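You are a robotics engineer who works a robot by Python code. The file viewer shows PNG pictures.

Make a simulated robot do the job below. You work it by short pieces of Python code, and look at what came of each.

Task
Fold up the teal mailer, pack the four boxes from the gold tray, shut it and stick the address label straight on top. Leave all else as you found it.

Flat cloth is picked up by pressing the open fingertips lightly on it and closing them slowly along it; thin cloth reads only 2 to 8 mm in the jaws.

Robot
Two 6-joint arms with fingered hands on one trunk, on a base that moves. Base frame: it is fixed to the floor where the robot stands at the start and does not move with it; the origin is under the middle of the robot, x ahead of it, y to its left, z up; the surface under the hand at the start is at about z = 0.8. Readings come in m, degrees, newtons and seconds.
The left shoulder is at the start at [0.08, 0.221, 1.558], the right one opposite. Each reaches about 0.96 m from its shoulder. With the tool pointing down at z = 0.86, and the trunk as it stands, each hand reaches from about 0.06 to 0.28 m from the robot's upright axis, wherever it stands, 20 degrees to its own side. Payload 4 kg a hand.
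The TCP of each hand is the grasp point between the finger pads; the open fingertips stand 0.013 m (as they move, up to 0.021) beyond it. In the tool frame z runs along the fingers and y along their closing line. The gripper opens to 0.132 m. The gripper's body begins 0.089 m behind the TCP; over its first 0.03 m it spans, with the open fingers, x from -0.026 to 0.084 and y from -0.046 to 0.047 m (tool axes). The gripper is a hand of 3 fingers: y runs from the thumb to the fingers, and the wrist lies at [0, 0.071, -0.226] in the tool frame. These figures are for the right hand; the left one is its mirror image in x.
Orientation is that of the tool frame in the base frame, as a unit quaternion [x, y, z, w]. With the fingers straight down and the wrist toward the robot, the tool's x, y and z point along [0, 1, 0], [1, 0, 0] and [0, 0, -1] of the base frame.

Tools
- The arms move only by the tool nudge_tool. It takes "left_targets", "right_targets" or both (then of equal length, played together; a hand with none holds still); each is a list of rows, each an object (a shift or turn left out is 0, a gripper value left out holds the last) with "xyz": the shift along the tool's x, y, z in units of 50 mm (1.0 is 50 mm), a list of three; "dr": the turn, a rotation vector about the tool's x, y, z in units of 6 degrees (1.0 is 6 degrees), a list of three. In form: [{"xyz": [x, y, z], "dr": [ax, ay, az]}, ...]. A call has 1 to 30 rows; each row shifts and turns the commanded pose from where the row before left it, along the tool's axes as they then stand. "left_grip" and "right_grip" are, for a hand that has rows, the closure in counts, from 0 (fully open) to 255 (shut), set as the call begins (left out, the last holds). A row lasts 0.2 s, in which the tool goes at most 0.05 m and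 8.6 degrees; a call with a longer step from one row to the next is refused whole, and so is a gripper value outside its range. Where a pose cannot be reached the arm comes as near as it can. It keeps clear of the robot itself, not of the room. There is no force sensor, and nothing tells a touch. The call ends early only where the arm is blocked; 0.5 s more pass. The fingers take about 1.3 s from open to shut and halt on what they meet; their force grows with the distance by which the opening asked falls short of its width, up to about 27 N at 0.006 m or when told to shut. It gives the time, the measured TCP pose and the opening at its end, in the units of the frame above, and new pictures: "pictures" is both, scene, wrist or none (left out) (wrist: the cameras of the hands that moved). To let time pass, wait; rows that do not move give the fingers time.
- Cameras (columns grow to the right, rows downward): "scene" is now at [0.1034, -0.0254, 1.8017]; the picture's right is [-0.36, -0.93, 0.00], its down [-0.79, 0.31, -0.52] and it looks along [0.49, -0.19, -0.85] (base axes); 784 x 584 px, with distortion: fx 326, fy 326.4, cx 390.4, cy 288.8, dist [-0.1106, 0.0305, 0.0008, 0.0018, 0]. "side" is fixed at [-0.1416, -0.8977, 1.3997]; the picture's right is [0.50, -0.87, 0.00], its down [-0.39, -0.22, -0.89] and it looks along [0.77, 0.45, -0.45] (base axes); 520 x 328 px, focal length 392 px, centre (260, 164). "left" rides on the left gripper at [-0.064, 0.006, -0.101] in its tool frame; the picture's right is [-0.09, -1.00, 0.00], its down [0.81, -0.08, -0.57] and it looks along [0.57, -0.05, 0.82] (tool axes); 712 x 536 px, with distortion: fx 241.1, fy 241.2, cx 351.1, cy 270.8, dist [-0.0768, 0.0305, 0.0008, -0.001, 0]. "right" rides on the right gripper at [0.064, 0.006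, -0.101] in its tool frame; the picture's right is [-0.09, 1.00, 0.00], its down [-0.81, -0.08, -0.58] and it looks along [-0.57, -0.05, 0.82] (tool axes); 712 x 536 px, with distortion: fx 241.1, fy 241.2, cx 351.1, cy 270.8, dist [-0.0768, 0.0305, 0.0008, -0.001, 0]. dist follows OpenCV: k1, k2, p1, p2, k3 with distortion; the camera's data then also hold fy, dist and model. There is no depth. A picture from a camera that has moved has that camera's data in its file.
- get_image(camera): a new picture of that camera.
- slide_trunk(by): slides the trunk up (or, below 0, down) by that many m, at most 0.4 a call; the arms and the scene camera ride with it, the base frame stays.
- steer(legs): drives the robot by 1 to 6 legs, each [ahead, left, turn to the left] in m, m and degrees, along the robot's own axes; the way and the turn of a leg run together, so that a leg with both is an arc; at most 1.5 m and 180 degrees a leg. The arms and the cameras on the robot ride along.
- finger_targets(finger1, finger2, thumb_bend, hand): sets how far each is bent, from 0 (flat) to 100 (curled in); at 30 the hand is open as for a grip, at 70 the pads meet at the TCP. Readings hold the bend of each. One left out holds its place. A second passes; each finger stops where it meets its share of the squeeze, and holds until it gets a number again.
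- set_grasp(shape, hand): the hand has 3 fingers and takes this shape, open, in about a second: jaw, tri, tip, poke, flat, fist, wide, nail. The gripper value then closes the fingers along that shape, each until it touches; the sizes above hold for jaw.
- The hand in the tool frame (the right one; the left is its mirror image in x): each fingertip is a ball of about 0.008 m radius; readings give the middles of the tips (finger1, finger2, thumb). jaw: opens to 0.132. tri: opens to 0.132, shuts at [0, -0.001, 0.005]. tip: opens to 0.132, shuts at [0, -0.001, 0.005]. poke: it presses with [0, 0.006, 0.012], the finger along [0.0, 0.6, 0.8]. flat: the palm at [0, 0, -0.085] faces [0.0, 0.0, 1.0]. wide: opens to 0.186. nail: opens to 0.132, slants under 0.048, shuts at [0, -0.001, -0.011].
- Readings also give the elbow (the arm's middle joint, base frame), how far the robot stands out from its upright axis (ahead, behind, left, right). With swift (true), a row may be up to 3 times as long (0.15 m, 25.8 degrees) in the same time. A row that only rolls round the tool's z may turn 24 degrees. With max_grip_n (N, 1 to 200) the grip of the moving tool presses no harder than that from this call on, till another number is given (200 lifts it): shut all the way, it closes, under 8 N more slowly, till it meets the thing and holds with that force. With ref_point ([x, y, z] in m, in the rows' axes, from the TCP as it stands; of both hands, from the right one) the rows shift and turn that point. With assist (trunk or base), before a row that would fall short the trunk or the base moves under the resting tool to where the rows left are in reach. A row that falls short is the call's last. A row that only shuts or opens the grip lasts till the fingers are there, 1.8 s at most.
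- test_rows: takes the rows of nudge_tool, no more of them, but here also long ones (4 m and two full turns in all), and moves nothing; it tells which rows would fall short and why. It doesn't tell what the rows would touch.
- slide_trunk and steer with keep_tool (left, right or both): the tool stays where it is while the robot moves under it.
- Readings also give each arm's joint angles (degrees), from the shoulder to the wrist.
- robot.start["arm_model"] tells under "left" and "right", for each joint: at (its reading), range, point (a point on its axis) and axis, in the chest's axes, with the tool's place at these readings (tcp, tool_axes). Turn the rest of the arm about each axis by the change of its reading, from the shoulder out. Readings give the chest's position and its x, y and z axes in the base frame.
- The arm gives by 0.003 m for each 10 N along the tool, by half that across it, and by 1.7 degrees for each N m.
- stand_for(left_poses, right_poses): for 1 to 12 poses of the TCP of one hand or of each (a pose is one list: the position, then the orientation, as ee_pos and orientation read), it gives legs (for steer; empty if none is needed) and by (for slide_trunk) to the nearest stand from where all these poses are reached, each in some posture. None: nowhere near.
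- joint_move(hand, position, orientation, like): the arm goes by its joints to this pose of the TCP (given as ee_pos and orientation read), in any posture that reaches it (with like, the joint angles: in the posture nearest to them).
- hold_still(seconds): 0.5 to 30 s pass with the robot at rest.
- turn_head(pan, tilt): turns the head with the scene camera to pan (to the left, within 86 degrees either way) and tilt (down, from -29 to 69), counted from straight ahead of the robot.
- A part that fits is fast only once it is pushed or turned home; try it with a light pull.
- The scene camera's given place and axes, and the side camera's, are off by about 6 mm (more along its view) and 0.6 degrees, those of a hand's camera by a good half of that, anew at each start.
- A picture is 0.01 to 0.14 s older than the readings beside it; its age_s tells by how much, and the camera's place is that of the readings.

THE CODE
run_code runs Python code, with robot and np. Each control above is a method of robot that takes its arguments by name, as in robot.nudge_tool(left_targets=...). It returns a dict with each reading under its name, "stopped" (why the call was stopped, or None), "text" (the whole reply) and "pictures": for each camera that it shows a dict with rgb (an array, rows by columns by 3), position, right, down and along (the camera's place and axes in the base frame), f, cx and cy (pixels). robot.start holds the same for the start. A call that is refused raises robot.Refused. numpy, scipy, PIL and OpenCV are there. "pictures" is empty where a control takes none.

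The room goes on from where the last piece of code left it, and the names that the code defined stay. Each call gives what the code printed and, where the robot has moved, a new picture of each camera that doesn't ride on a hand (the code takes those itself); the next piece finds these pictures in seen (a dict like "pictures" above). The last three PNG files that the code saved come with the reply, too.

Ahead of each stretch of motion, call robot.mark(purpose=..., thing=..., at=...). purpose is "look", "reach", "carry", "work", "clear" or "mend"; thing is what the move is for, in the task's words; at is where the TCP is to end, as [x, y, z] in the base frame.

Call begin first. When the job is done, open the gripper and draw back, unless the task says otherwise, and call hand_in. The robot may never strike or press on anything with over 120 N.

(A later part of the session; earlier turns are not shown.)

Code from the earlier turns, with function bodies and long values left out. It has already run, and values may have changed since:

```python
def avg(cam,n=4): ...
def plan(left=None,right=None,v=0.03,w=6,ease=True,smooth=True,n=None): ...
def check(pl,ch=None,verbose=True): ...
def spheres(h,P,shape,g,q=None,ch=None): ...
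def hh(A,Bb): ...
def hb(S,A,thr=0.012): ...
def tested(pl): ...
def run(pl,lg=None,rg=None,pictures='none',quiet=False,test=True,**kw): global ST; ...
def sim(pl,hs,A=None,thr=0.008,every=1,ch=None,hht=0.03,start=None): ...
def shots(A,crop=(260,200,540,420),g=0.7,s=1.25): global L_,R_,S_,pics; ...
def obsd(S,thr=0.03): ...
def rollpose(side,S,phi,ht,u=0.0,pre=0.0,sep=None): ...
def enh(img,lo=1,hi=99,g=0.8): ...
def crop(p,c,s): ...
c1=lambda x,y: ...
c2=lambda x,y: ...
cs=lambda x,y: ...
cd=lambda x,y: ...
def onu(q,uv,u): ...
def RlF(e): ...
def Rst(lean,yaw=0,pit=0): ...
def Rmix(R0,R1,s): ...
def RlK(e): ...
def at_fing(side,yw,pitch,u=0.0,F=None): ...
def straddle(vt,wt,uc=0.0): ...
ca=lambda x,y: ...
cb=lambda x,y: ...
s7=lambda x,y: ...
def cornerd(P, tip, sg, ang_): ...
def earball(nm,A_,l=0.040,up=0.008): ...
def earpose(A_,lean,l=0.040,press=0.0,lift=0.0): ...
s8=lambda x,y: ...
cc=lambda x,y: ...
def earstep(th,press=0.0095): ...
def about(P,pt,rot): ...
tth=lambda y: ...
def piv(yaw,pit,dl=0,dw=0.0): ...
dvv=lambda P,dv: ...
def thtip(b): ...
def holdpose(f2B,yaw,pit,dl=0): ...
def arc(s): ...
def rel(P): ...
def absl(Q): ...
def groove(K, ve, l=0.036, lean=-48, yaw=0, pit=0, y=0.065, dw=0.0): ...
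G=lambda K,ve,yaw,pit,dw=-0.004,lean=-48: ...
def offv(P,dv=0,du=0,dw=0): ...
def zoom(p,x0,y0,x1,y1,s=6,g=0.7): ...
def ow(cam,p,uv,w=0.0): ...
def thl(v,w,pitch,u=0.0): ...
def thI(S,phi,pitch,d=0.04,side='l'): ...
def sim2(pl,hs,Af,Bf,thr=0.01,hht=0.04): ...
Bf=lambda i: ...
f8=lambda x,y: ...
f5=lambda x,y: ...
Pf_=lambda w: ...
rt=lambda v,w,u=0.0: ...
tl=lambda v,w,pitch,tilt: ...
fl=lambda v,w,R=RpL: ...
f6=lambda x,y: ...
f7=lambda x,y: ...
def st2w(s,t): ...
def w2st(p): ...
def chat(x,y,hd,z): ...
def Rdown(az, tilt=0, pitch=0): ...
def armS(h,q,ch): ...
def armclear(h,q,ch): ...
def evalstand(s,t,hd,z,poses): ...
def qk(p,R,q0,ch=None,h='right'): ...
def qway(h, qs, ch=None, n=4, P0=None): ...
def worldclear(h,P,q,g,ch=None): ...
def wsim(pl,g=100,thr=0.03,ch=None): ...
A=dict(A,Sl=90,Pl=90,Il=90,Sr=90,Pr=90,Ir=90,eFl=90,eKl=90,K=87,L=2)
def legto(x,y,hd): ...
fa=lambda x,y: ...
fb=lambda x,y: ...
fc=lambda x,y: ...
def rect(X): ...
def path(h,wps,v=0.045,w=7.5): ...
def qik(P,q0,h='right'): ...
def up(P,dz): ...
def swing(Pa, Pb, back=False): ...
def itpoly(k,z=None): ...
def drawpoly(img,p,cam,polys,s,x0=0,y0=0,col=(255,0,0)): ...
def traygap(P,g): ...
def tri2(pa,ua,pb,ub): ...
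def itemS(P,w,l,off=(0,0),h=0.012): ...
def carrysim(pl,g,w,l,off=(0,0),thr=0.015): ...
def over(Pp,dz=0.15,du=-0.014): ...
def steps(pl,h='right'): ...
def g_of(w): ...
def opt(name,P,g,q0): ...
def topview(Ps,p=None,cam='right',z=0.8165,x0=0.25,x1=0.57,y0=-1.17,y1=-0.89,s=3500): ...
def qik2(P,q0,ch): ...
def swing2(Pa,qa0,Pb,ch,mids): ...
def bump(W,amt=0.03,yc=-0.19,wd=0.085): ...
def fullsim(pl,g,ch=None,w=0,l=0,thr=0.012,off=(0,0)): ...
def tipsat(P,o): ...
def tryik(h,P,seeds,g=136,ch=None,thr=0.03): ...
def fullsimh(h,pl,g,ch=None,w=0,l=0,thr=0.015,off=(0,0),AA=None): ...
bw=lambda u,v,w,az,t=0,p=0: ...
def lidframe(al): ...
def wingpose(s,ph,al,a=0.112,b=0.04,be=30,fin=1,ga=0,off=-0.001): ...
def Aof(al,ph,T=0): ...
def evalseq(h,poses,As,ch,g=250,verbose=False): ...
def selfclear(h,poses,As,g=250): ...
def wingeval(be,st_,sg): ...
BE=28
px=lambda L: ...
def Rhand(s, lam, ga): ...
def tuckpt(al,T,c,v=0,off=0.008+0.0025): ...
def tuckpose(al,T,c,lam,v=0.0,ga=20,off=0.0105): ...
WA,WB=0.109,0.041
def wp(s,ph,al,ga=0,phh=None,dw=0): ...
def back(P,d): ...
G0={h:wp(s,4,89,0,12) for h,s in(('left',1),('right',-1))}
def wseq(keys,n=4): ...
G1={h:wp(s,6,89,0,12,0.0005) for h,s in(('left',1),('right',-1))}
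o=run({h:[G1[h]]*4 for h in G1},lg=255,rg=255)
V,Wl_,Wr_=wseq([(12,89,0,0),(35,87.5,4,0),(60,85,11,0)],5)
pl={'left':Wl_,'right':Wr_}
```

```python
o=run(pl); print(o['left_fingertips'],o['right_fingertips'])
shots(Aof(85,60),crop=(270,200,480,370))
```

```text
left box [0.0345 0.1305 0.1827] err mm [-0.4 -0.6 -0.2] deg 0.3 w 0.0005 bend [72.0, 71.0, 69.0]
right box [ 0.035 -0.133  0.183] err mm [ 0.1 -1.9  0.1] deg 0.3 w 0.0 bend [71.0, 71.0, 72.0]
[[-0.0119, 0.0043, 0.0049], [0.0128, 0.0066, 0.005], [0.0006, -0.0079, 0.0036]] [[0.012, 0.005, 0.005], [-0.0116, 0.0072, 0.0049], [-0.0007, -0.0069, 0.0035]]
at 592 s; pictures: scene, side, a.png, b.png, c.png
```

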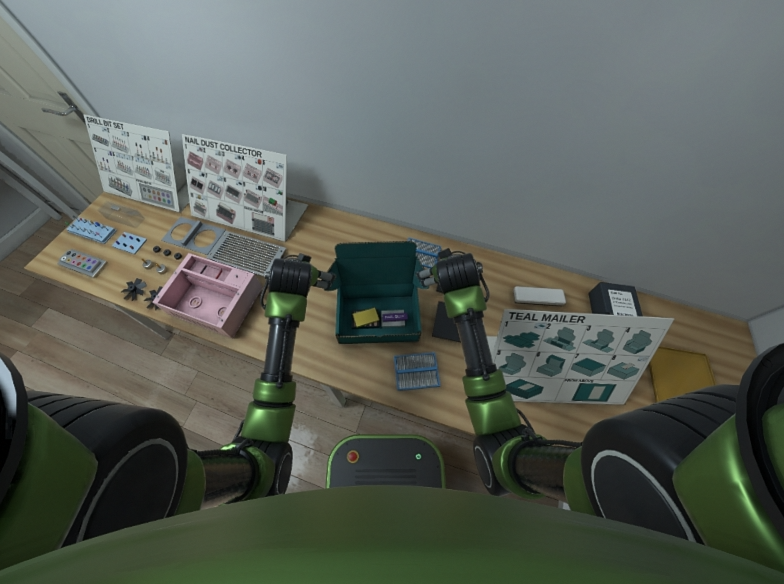

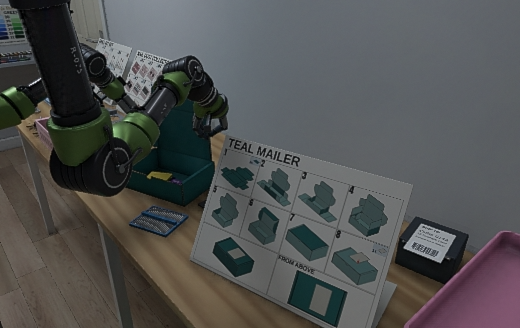

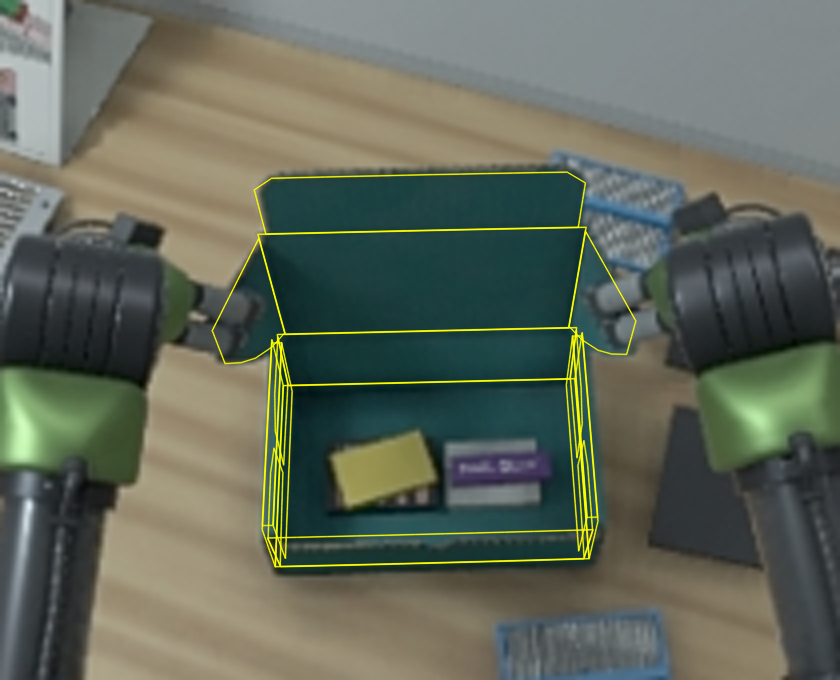

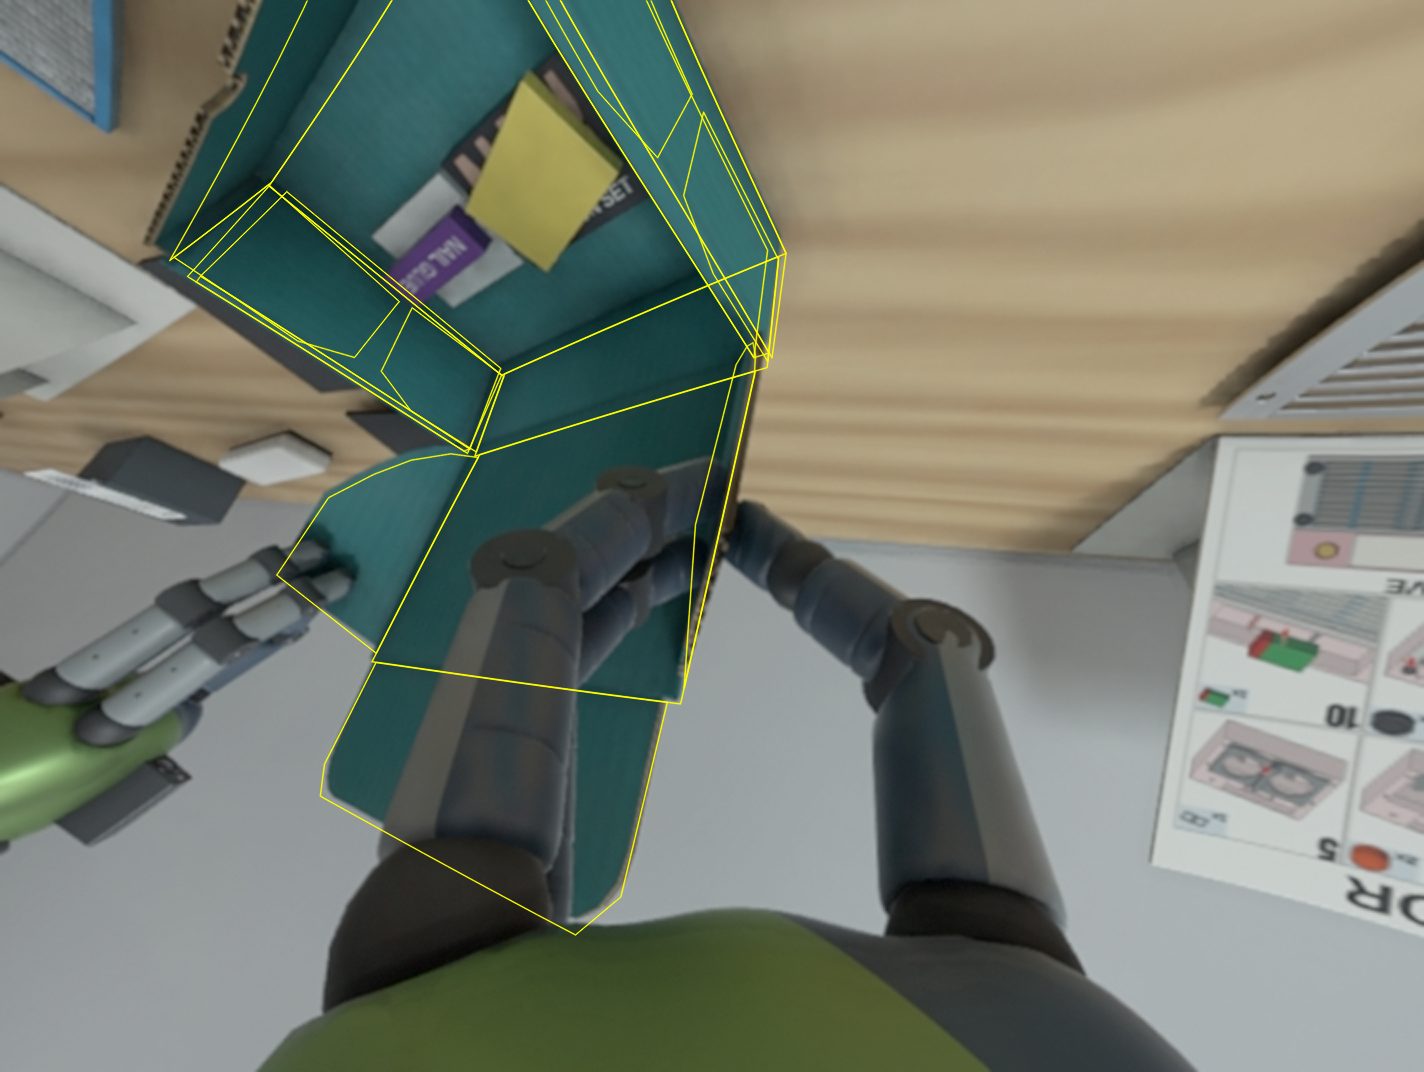

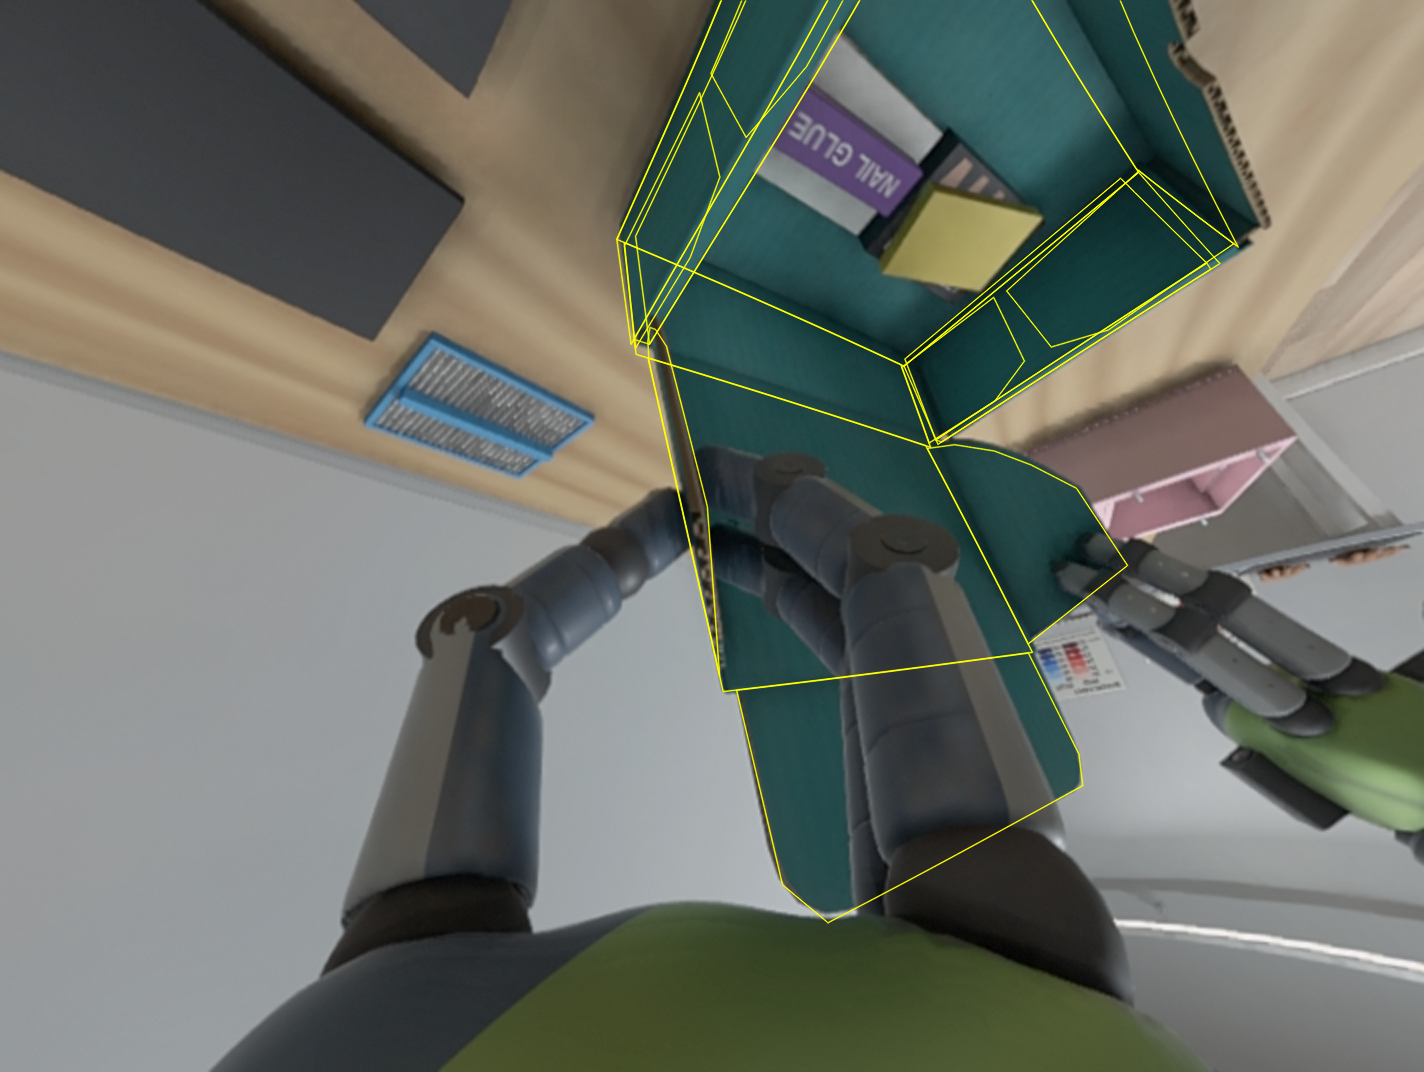

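```python
V,Wl_,Wr_=wseq([(60,85,11,0),(85,81,18,-0.0003),(105,74,22,-0.0006)],5)
pl={'left':Wl_,'right':Wr_}; print(steps(pl,'left'),steps(pl,'right'))
sim(pl,{'left':('jaw',255,255),'right':('jaw',255,255)},None,hht=0.05)
o=run(pl); print(o['left_fingertips'],o['right_fingertips'])
shots(Aof(74,105),crop=(270,200,480,370))
```

```text
(np.float64(0.0047), np.float64(4.6)) (np.float64(0.0047), np.float64(4.6))
left rows 10 min margin 33 max err 0.0000 max joint step 6 end q [-21. -10.   0. 113. -38. -78. -44.]
right rows 10 min margin 35 max err 0.0000 max joint step 6 end q [-27.  -7.   0. 109. -39. -80. -42.]
left box [0.0074 0.101  0.1683] err mm [-1.6  1.5 -1.3] deg 0.6 w 0.0006 bend [71.0, 70.0, 69.0]
right box [ 0.0092 -0.1011  0.1705] err mm [ 0.3 -1.5  0.9] deg 0.3 w 0.0 bend [71.0, 70.0, 74.0]
[[-0.0127, 0.0049, 0.0045], [0.0128, 0.0066, 0.005], [-0.0002, -0.0069, 0.0016]] [[0.012, 0.005, 0.005], [-0.0116, 0.0072, 0.0049], [-0.0006, -0.0073, 0.002]]
at 595 s; pictures: scene, side, a.png, b.png, c.png
```

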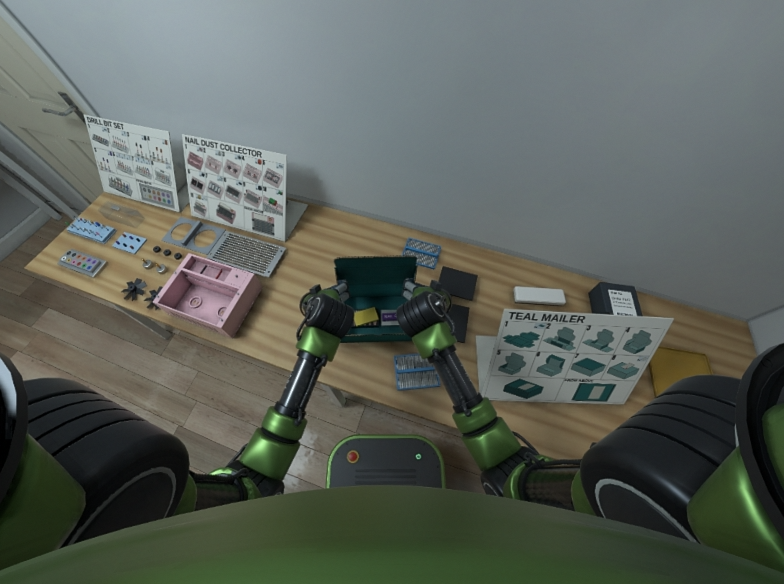

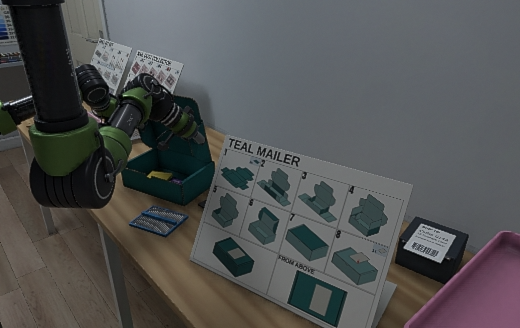

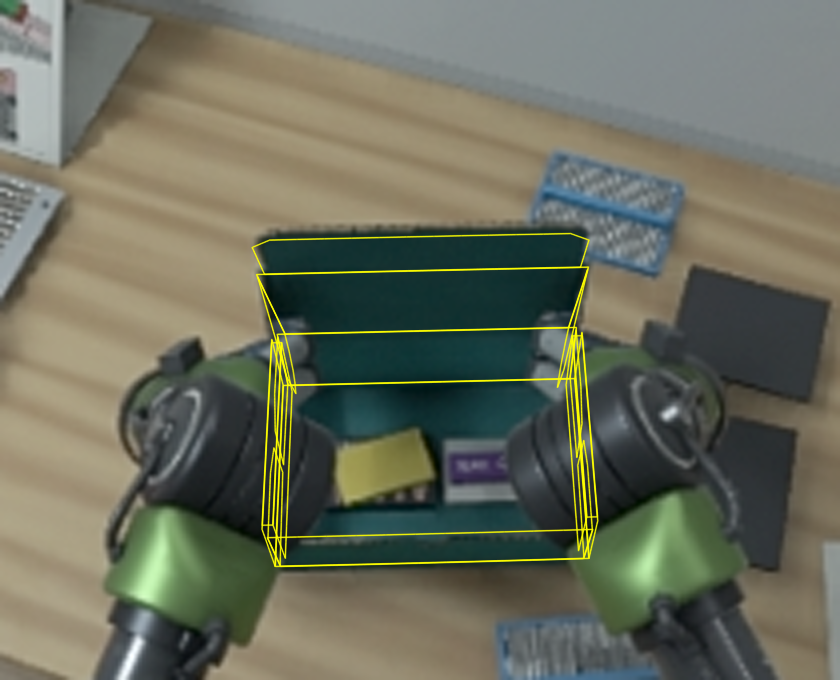

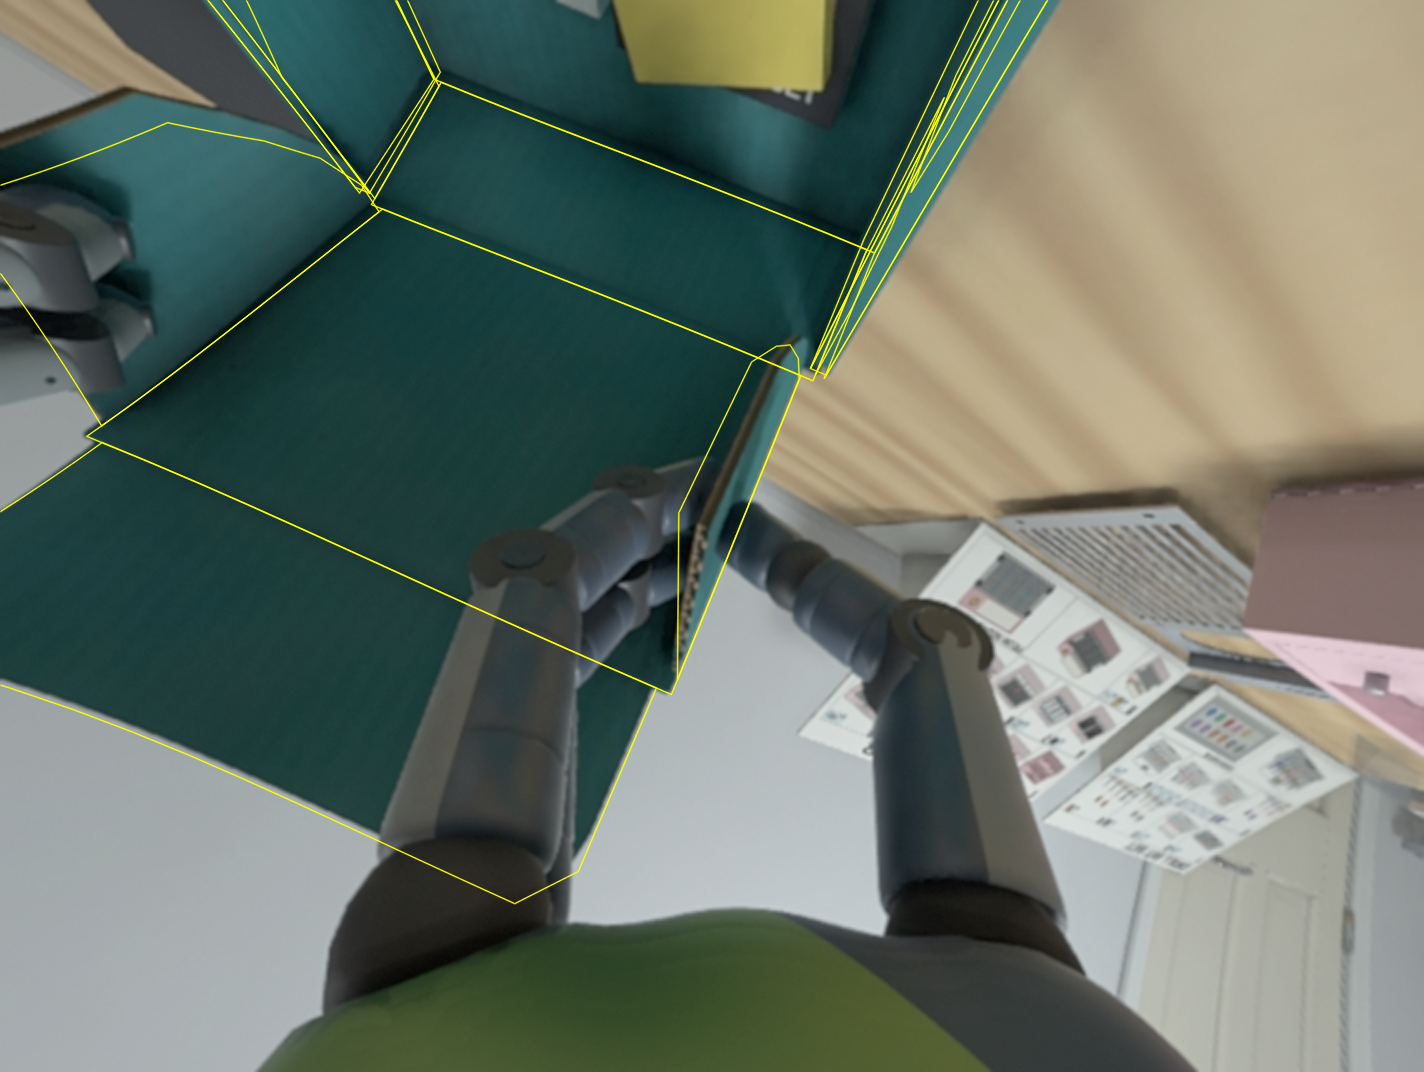

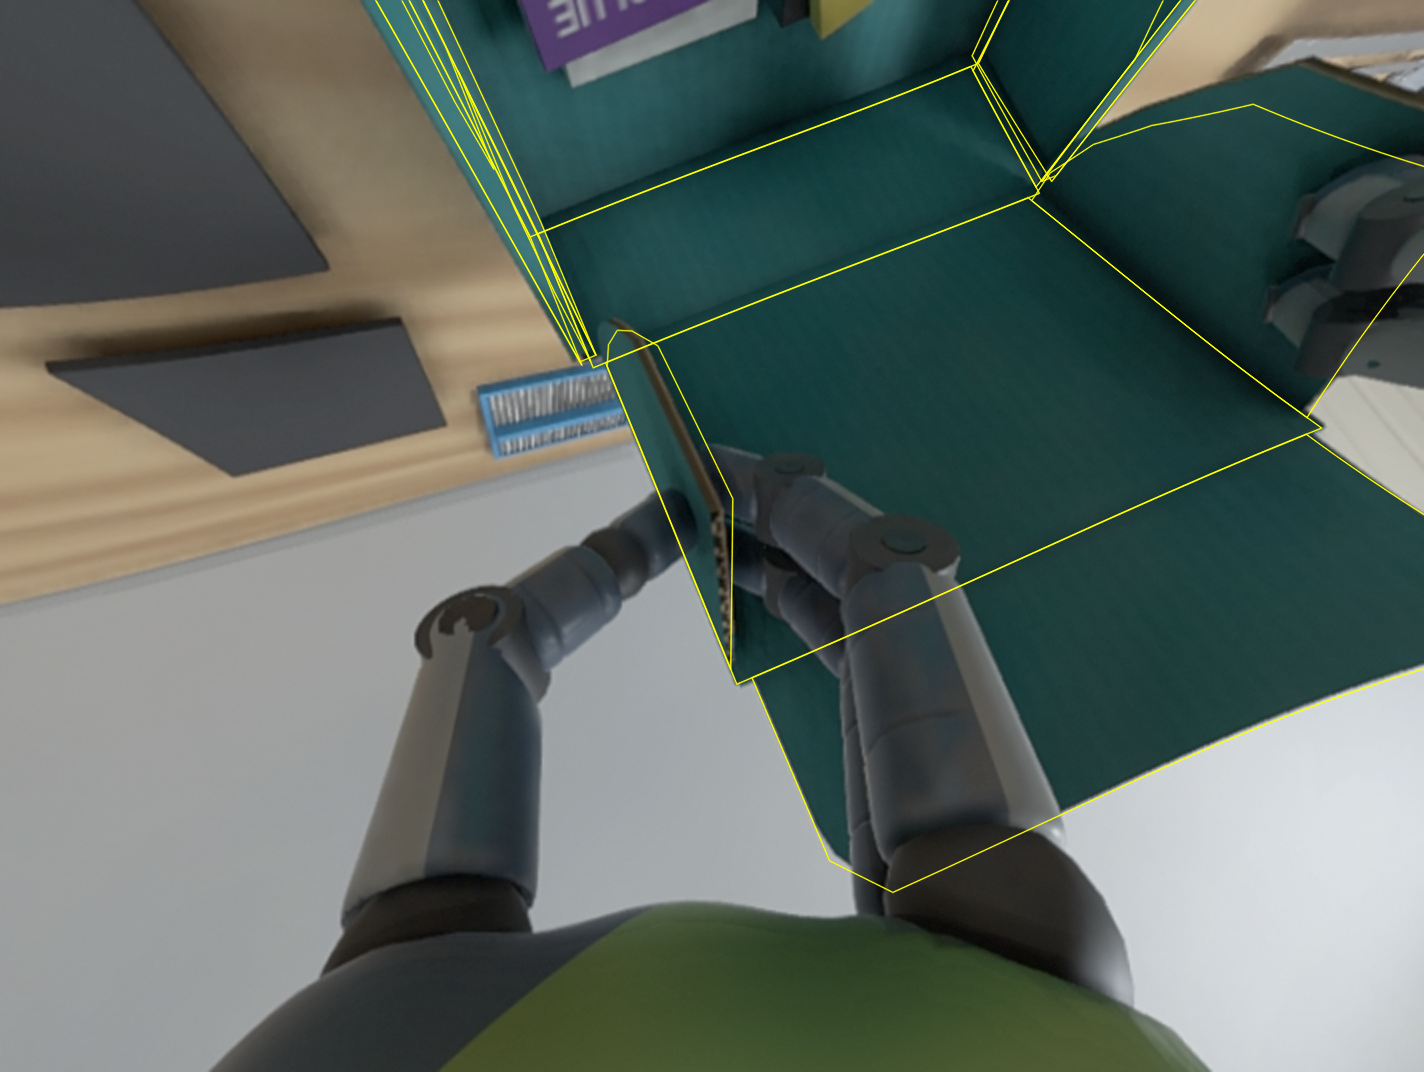

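```python
robot.mark(purpose='work',thing='lower the lid with its wings inside',at=wp(-1,100,38,20)[0].tolist())
V,Wl_,Wr_=wseq([(105,74,22,-0.0006),(105,63,22,-0.0008),(104,52,22,-0.001)],4)
pl={'left':Wl_,'right':Wr_}; print(steps(pl,'left'),steps(pl,'right'))
sim(pl,{'left':('jaw',255,255),'right':('jaw',255,255)},None,hht=0.05)
o=run(pl); print(o['left_fingertips'],o['right_fingertips'])
shots(Aof(52,100),crop=(270,200,480,370))
```

```text
(np.float64(0.0059), np.float64(2.8)) (np.float64(0.0059), np.float64(2.8))
left rows 8 min margin 35 max err 0.0000 max joint step 6 end q [-28. -21.   0. 103. -64. -57.  -7.]
right rows 8 min margin 38 max err 0.0000 max joint step 5 end q [-34. -17.   0. 100. -64. -60.  -7.]
left box [-0.022   0.1024  0.1357] err mm [0.2 2.1 0.5] deg 0.3 w 0.0005 bend [71.0, 70.0, 69.0]
right box [-0.0237 -0.1035  0.1363] err mm [-1.5 -3.3  1.1] deg 0.2 w 0.0 bend [71.0, 70.0, 74.0]
[[-0.0127, 0.0049, 0.0045], [0.0128, 0.0066, 0.005], [0.0002, -0.0084, 0.0022]] [[0.012, 0.005, 0.005], [-0.0116, 0.0072, 0.0049], [-0.0006, -0.0073, 0.002]]
at 597 s; pictures: scene, side, a.png, b.png, c.png
```

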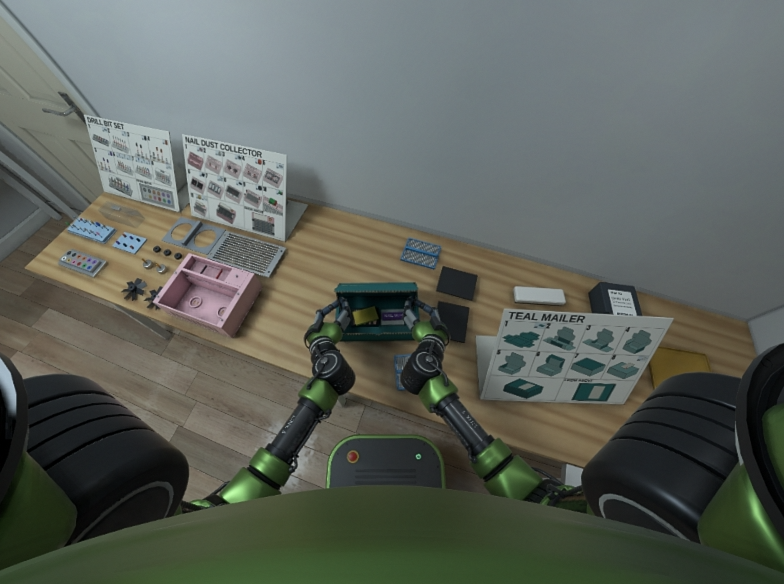

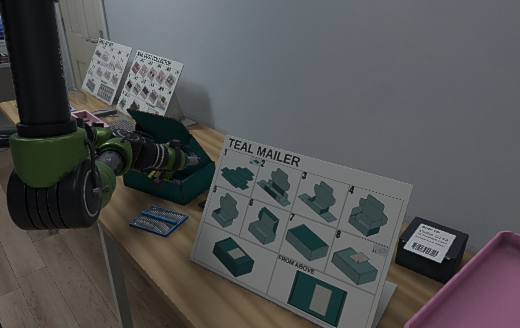

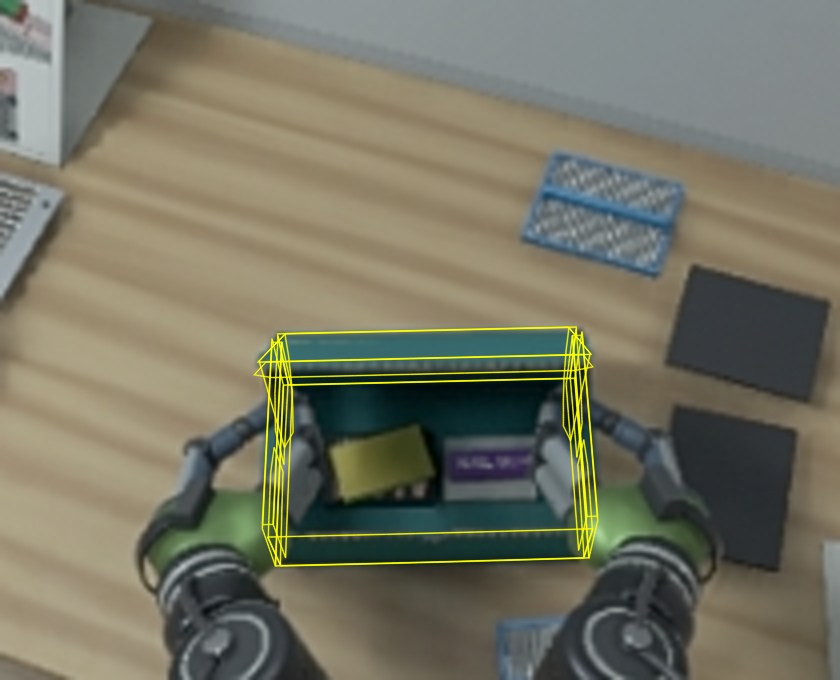

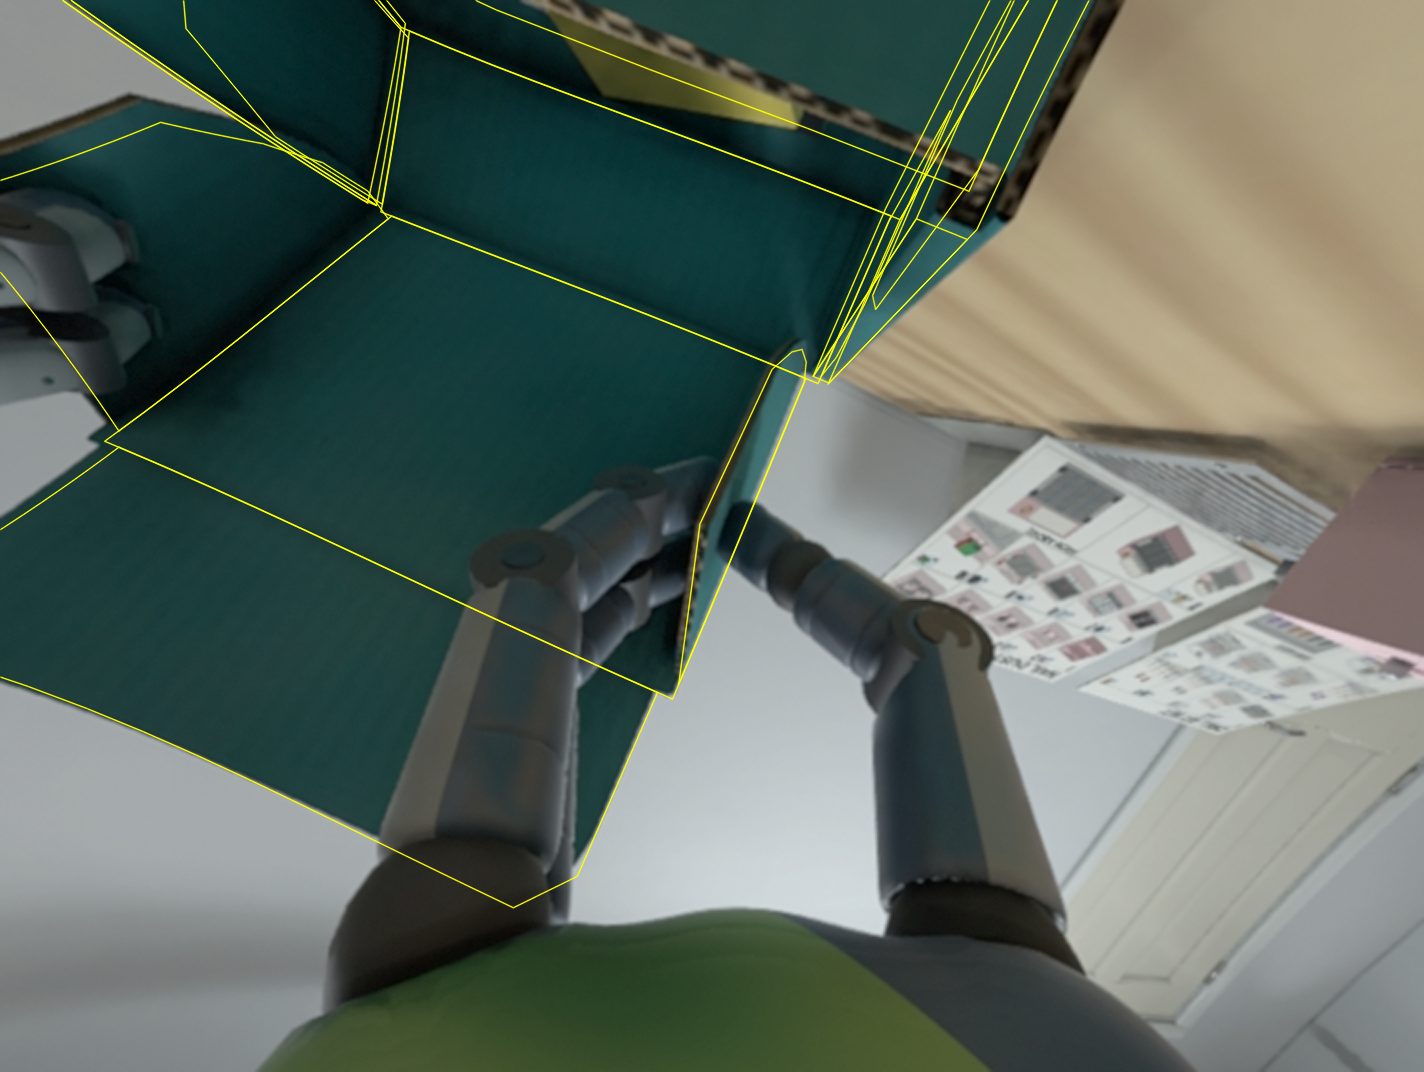

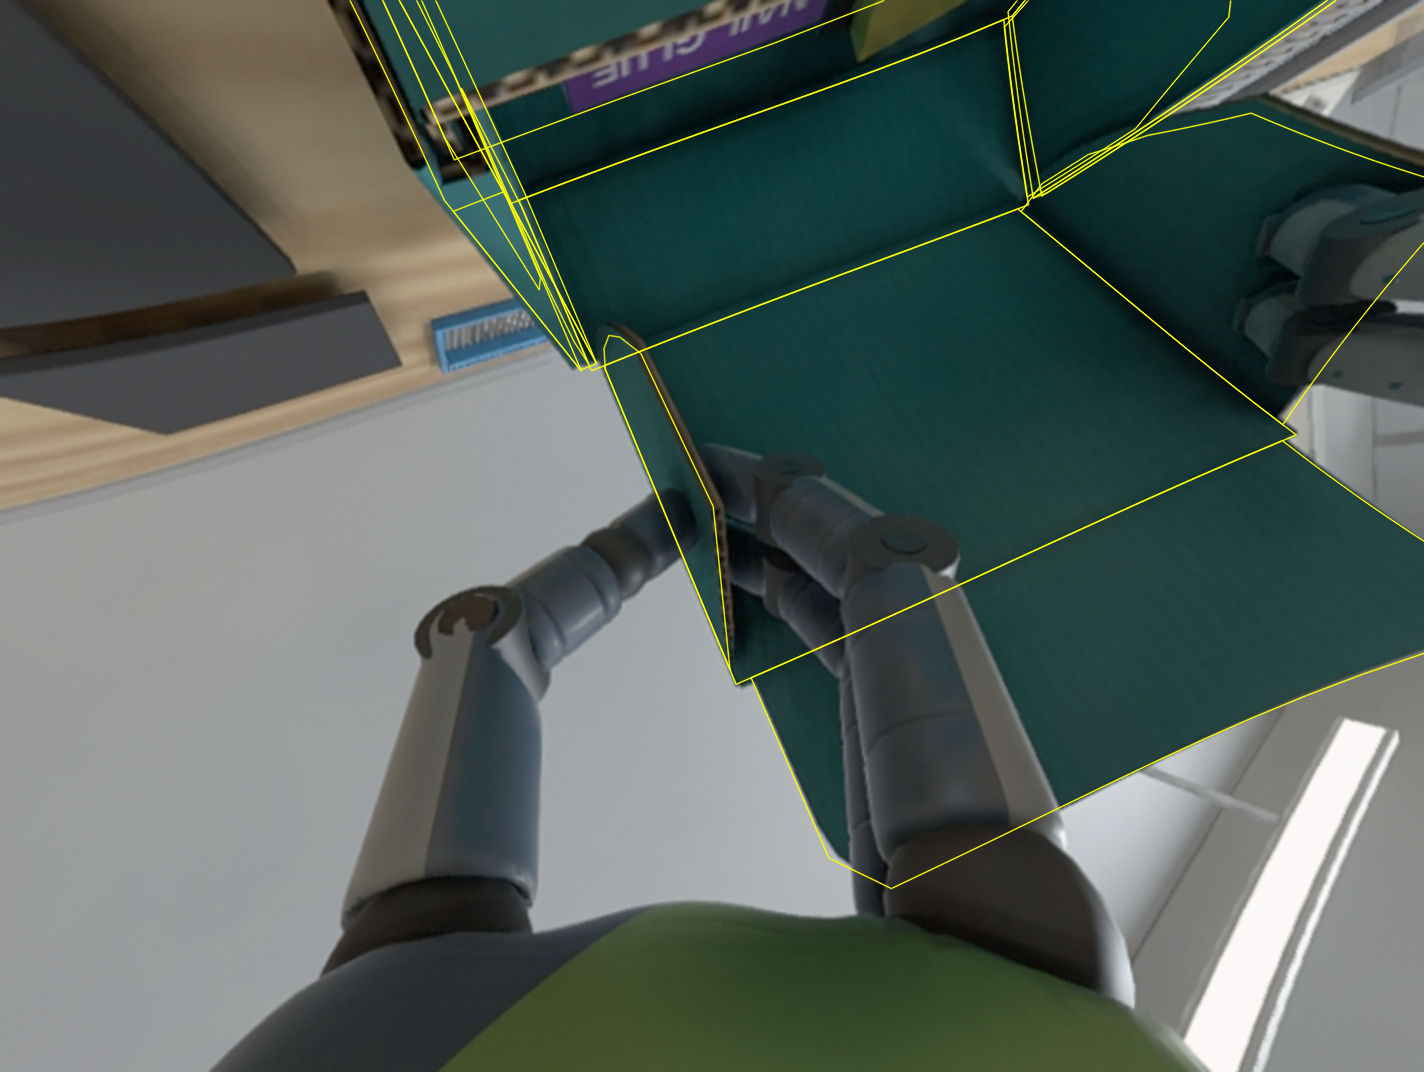

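```python
V,Wl_,Wr_=wseq([(104,52,22,-0.001),(101,37,21,-0.001)],6)
pl={'left':Wl_,'right':Wr_}; print(steps(pl,'left'),steps(pl,'right'))
Q=check(pl)
for i in (1,3,5):
  for h in pl:
    S=spheres(h,pl[h][i],'jaw',250,Q[h][i]); b=hb(S,Aof(V[i][1],100),0.03); print(i,h,b,obsd(S),'min z',round((S[0][:,2]-S[1]).min()-0.8017,3))
  print(hh(spheres('left',pl['left'][i],'jaw',250,Q['left'][i]),spheres('right',pl['right'][i],'jaw',250,Q['right'][i])))
tested(pl)
```

```text
(np.float64(0.0053), np.float64(2.5)) (np.float64(0.0053), np.float64(2.5))
left rows 6 min margin 45 max err 0.0000 max joint step 6 end q [-31. -20.   0.  86. -91. -55.  25.]
right rows 6 min margin 48 max err 0.0000 max joint step 5 end q [-38. -16.   0.  84. -90. -58.  24.]
1 left {'L': (22, 'f22'), 'Wl': (1, 'f22')} {} min z 0.077
1 right {'L': (22, 'f22'), 'Wr': (1, 'f22')} {} min z 0.077
(0.0701, 'wrist', 'wrist')
3 left {'L': (22, 'f22'), 'Wl': (0, 'f22')} {} min z 0.057
3 right {'L': (22, 'f22'), 'Wr': (0, 'f22')} {} min z 0.057
(0.0727, 'wrist', 'wrist')
5 left {'F': (23, 'f11'), 'L': (23, 'f22'), 'eFl': (23, 'th2'), 'Sl': (23, 'th2'), 'Pl': (23, 'f12'), 'Il': (23, 'f12'), 'Wl': (0, 'f22')} {} min z 0.037
5 right {'F': (23, 'f11'), 'L': (23, 'f22'), 'eFr': (23, 'th2'), 'Sr': (23, 'th2'), 'Pr': (23, 'f12'), 'Ir': (23, 'f12'), 'Wr': (0, 'f22')} {} min z 0.037
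(0.0753, 'wrist', 'wrist')
at 597 s; pictures: scene, side
```

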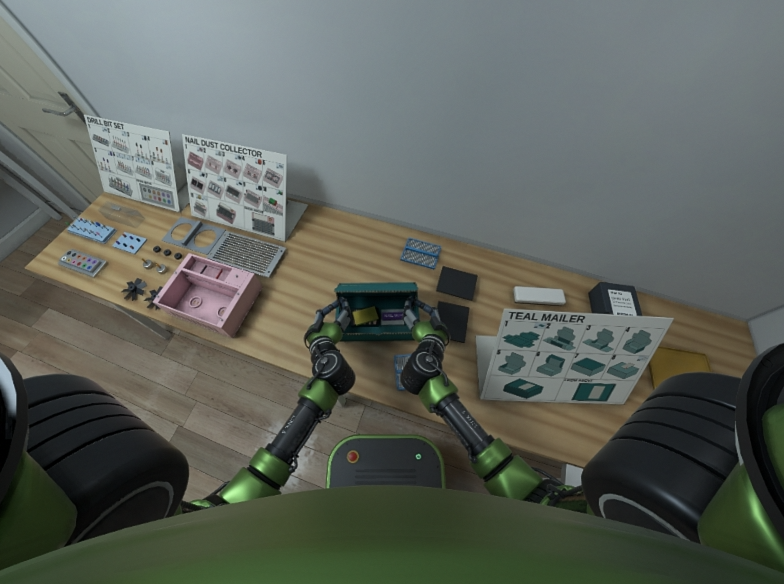

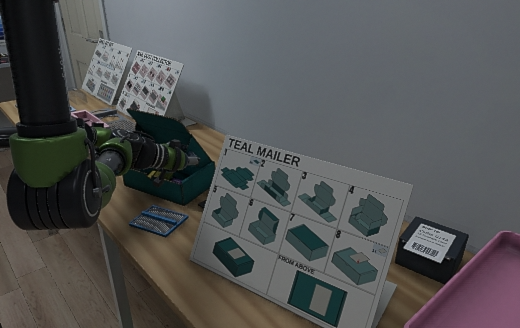

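```python
o=run(pl); print(o['left_fingertips'],o['right_fingertips'])
La=avg('left',2)
G2={'left':wp(1,93,37,21,101,-0.001),'right':wp(-1,93,37,21,101,-0.001)}
robot.mark(purpose='clear',thing='wings of the lid',at=back(G2['right'],0.06)[0].tolist())
o=run({h:[G2[h]]*3 for h in G2},lg=205,rg=205)
shots(Aof(37,91),crop=(270,200,480,370))
```

```text
left box [-0.0358  0.1031  0.1064] err mm [-0.7  0.7  0.3] deg 0.2 w 0.0001 bend [71.0, 71.0, 73.0]
right box [-0.0378 -0.1034  0.1069] err mm [-2.7 -1.   0.8] deg 0.3 w 0.0 bend [71.0, 70.0, 73.0]
[[-0.0127, 0.0049, 0.0045], [0.0128, 0.0066, 0.005], [0.0, -0.0083, 0.0033]] [[0.012, 0.005, 0.005], [-0.0116, 0.0072, 0.0049], [0.0001, -0.0075, 0.0027]]
left box [-0.0365  0.1076  0.1074] err mm [-1.1 -0.5  1.7] deg 0.3 w 0.0257 bend [62.0, 62.0, 62.0]
right box [-0.0384 -0.1069  0.1063] err mm [-3.   1.2  0.6] deg 0.2 w 0.026 bend [62.0, 62.0, 62.0]
at 600 s; pictures: scene, side, a.png, b.png, c.png
```

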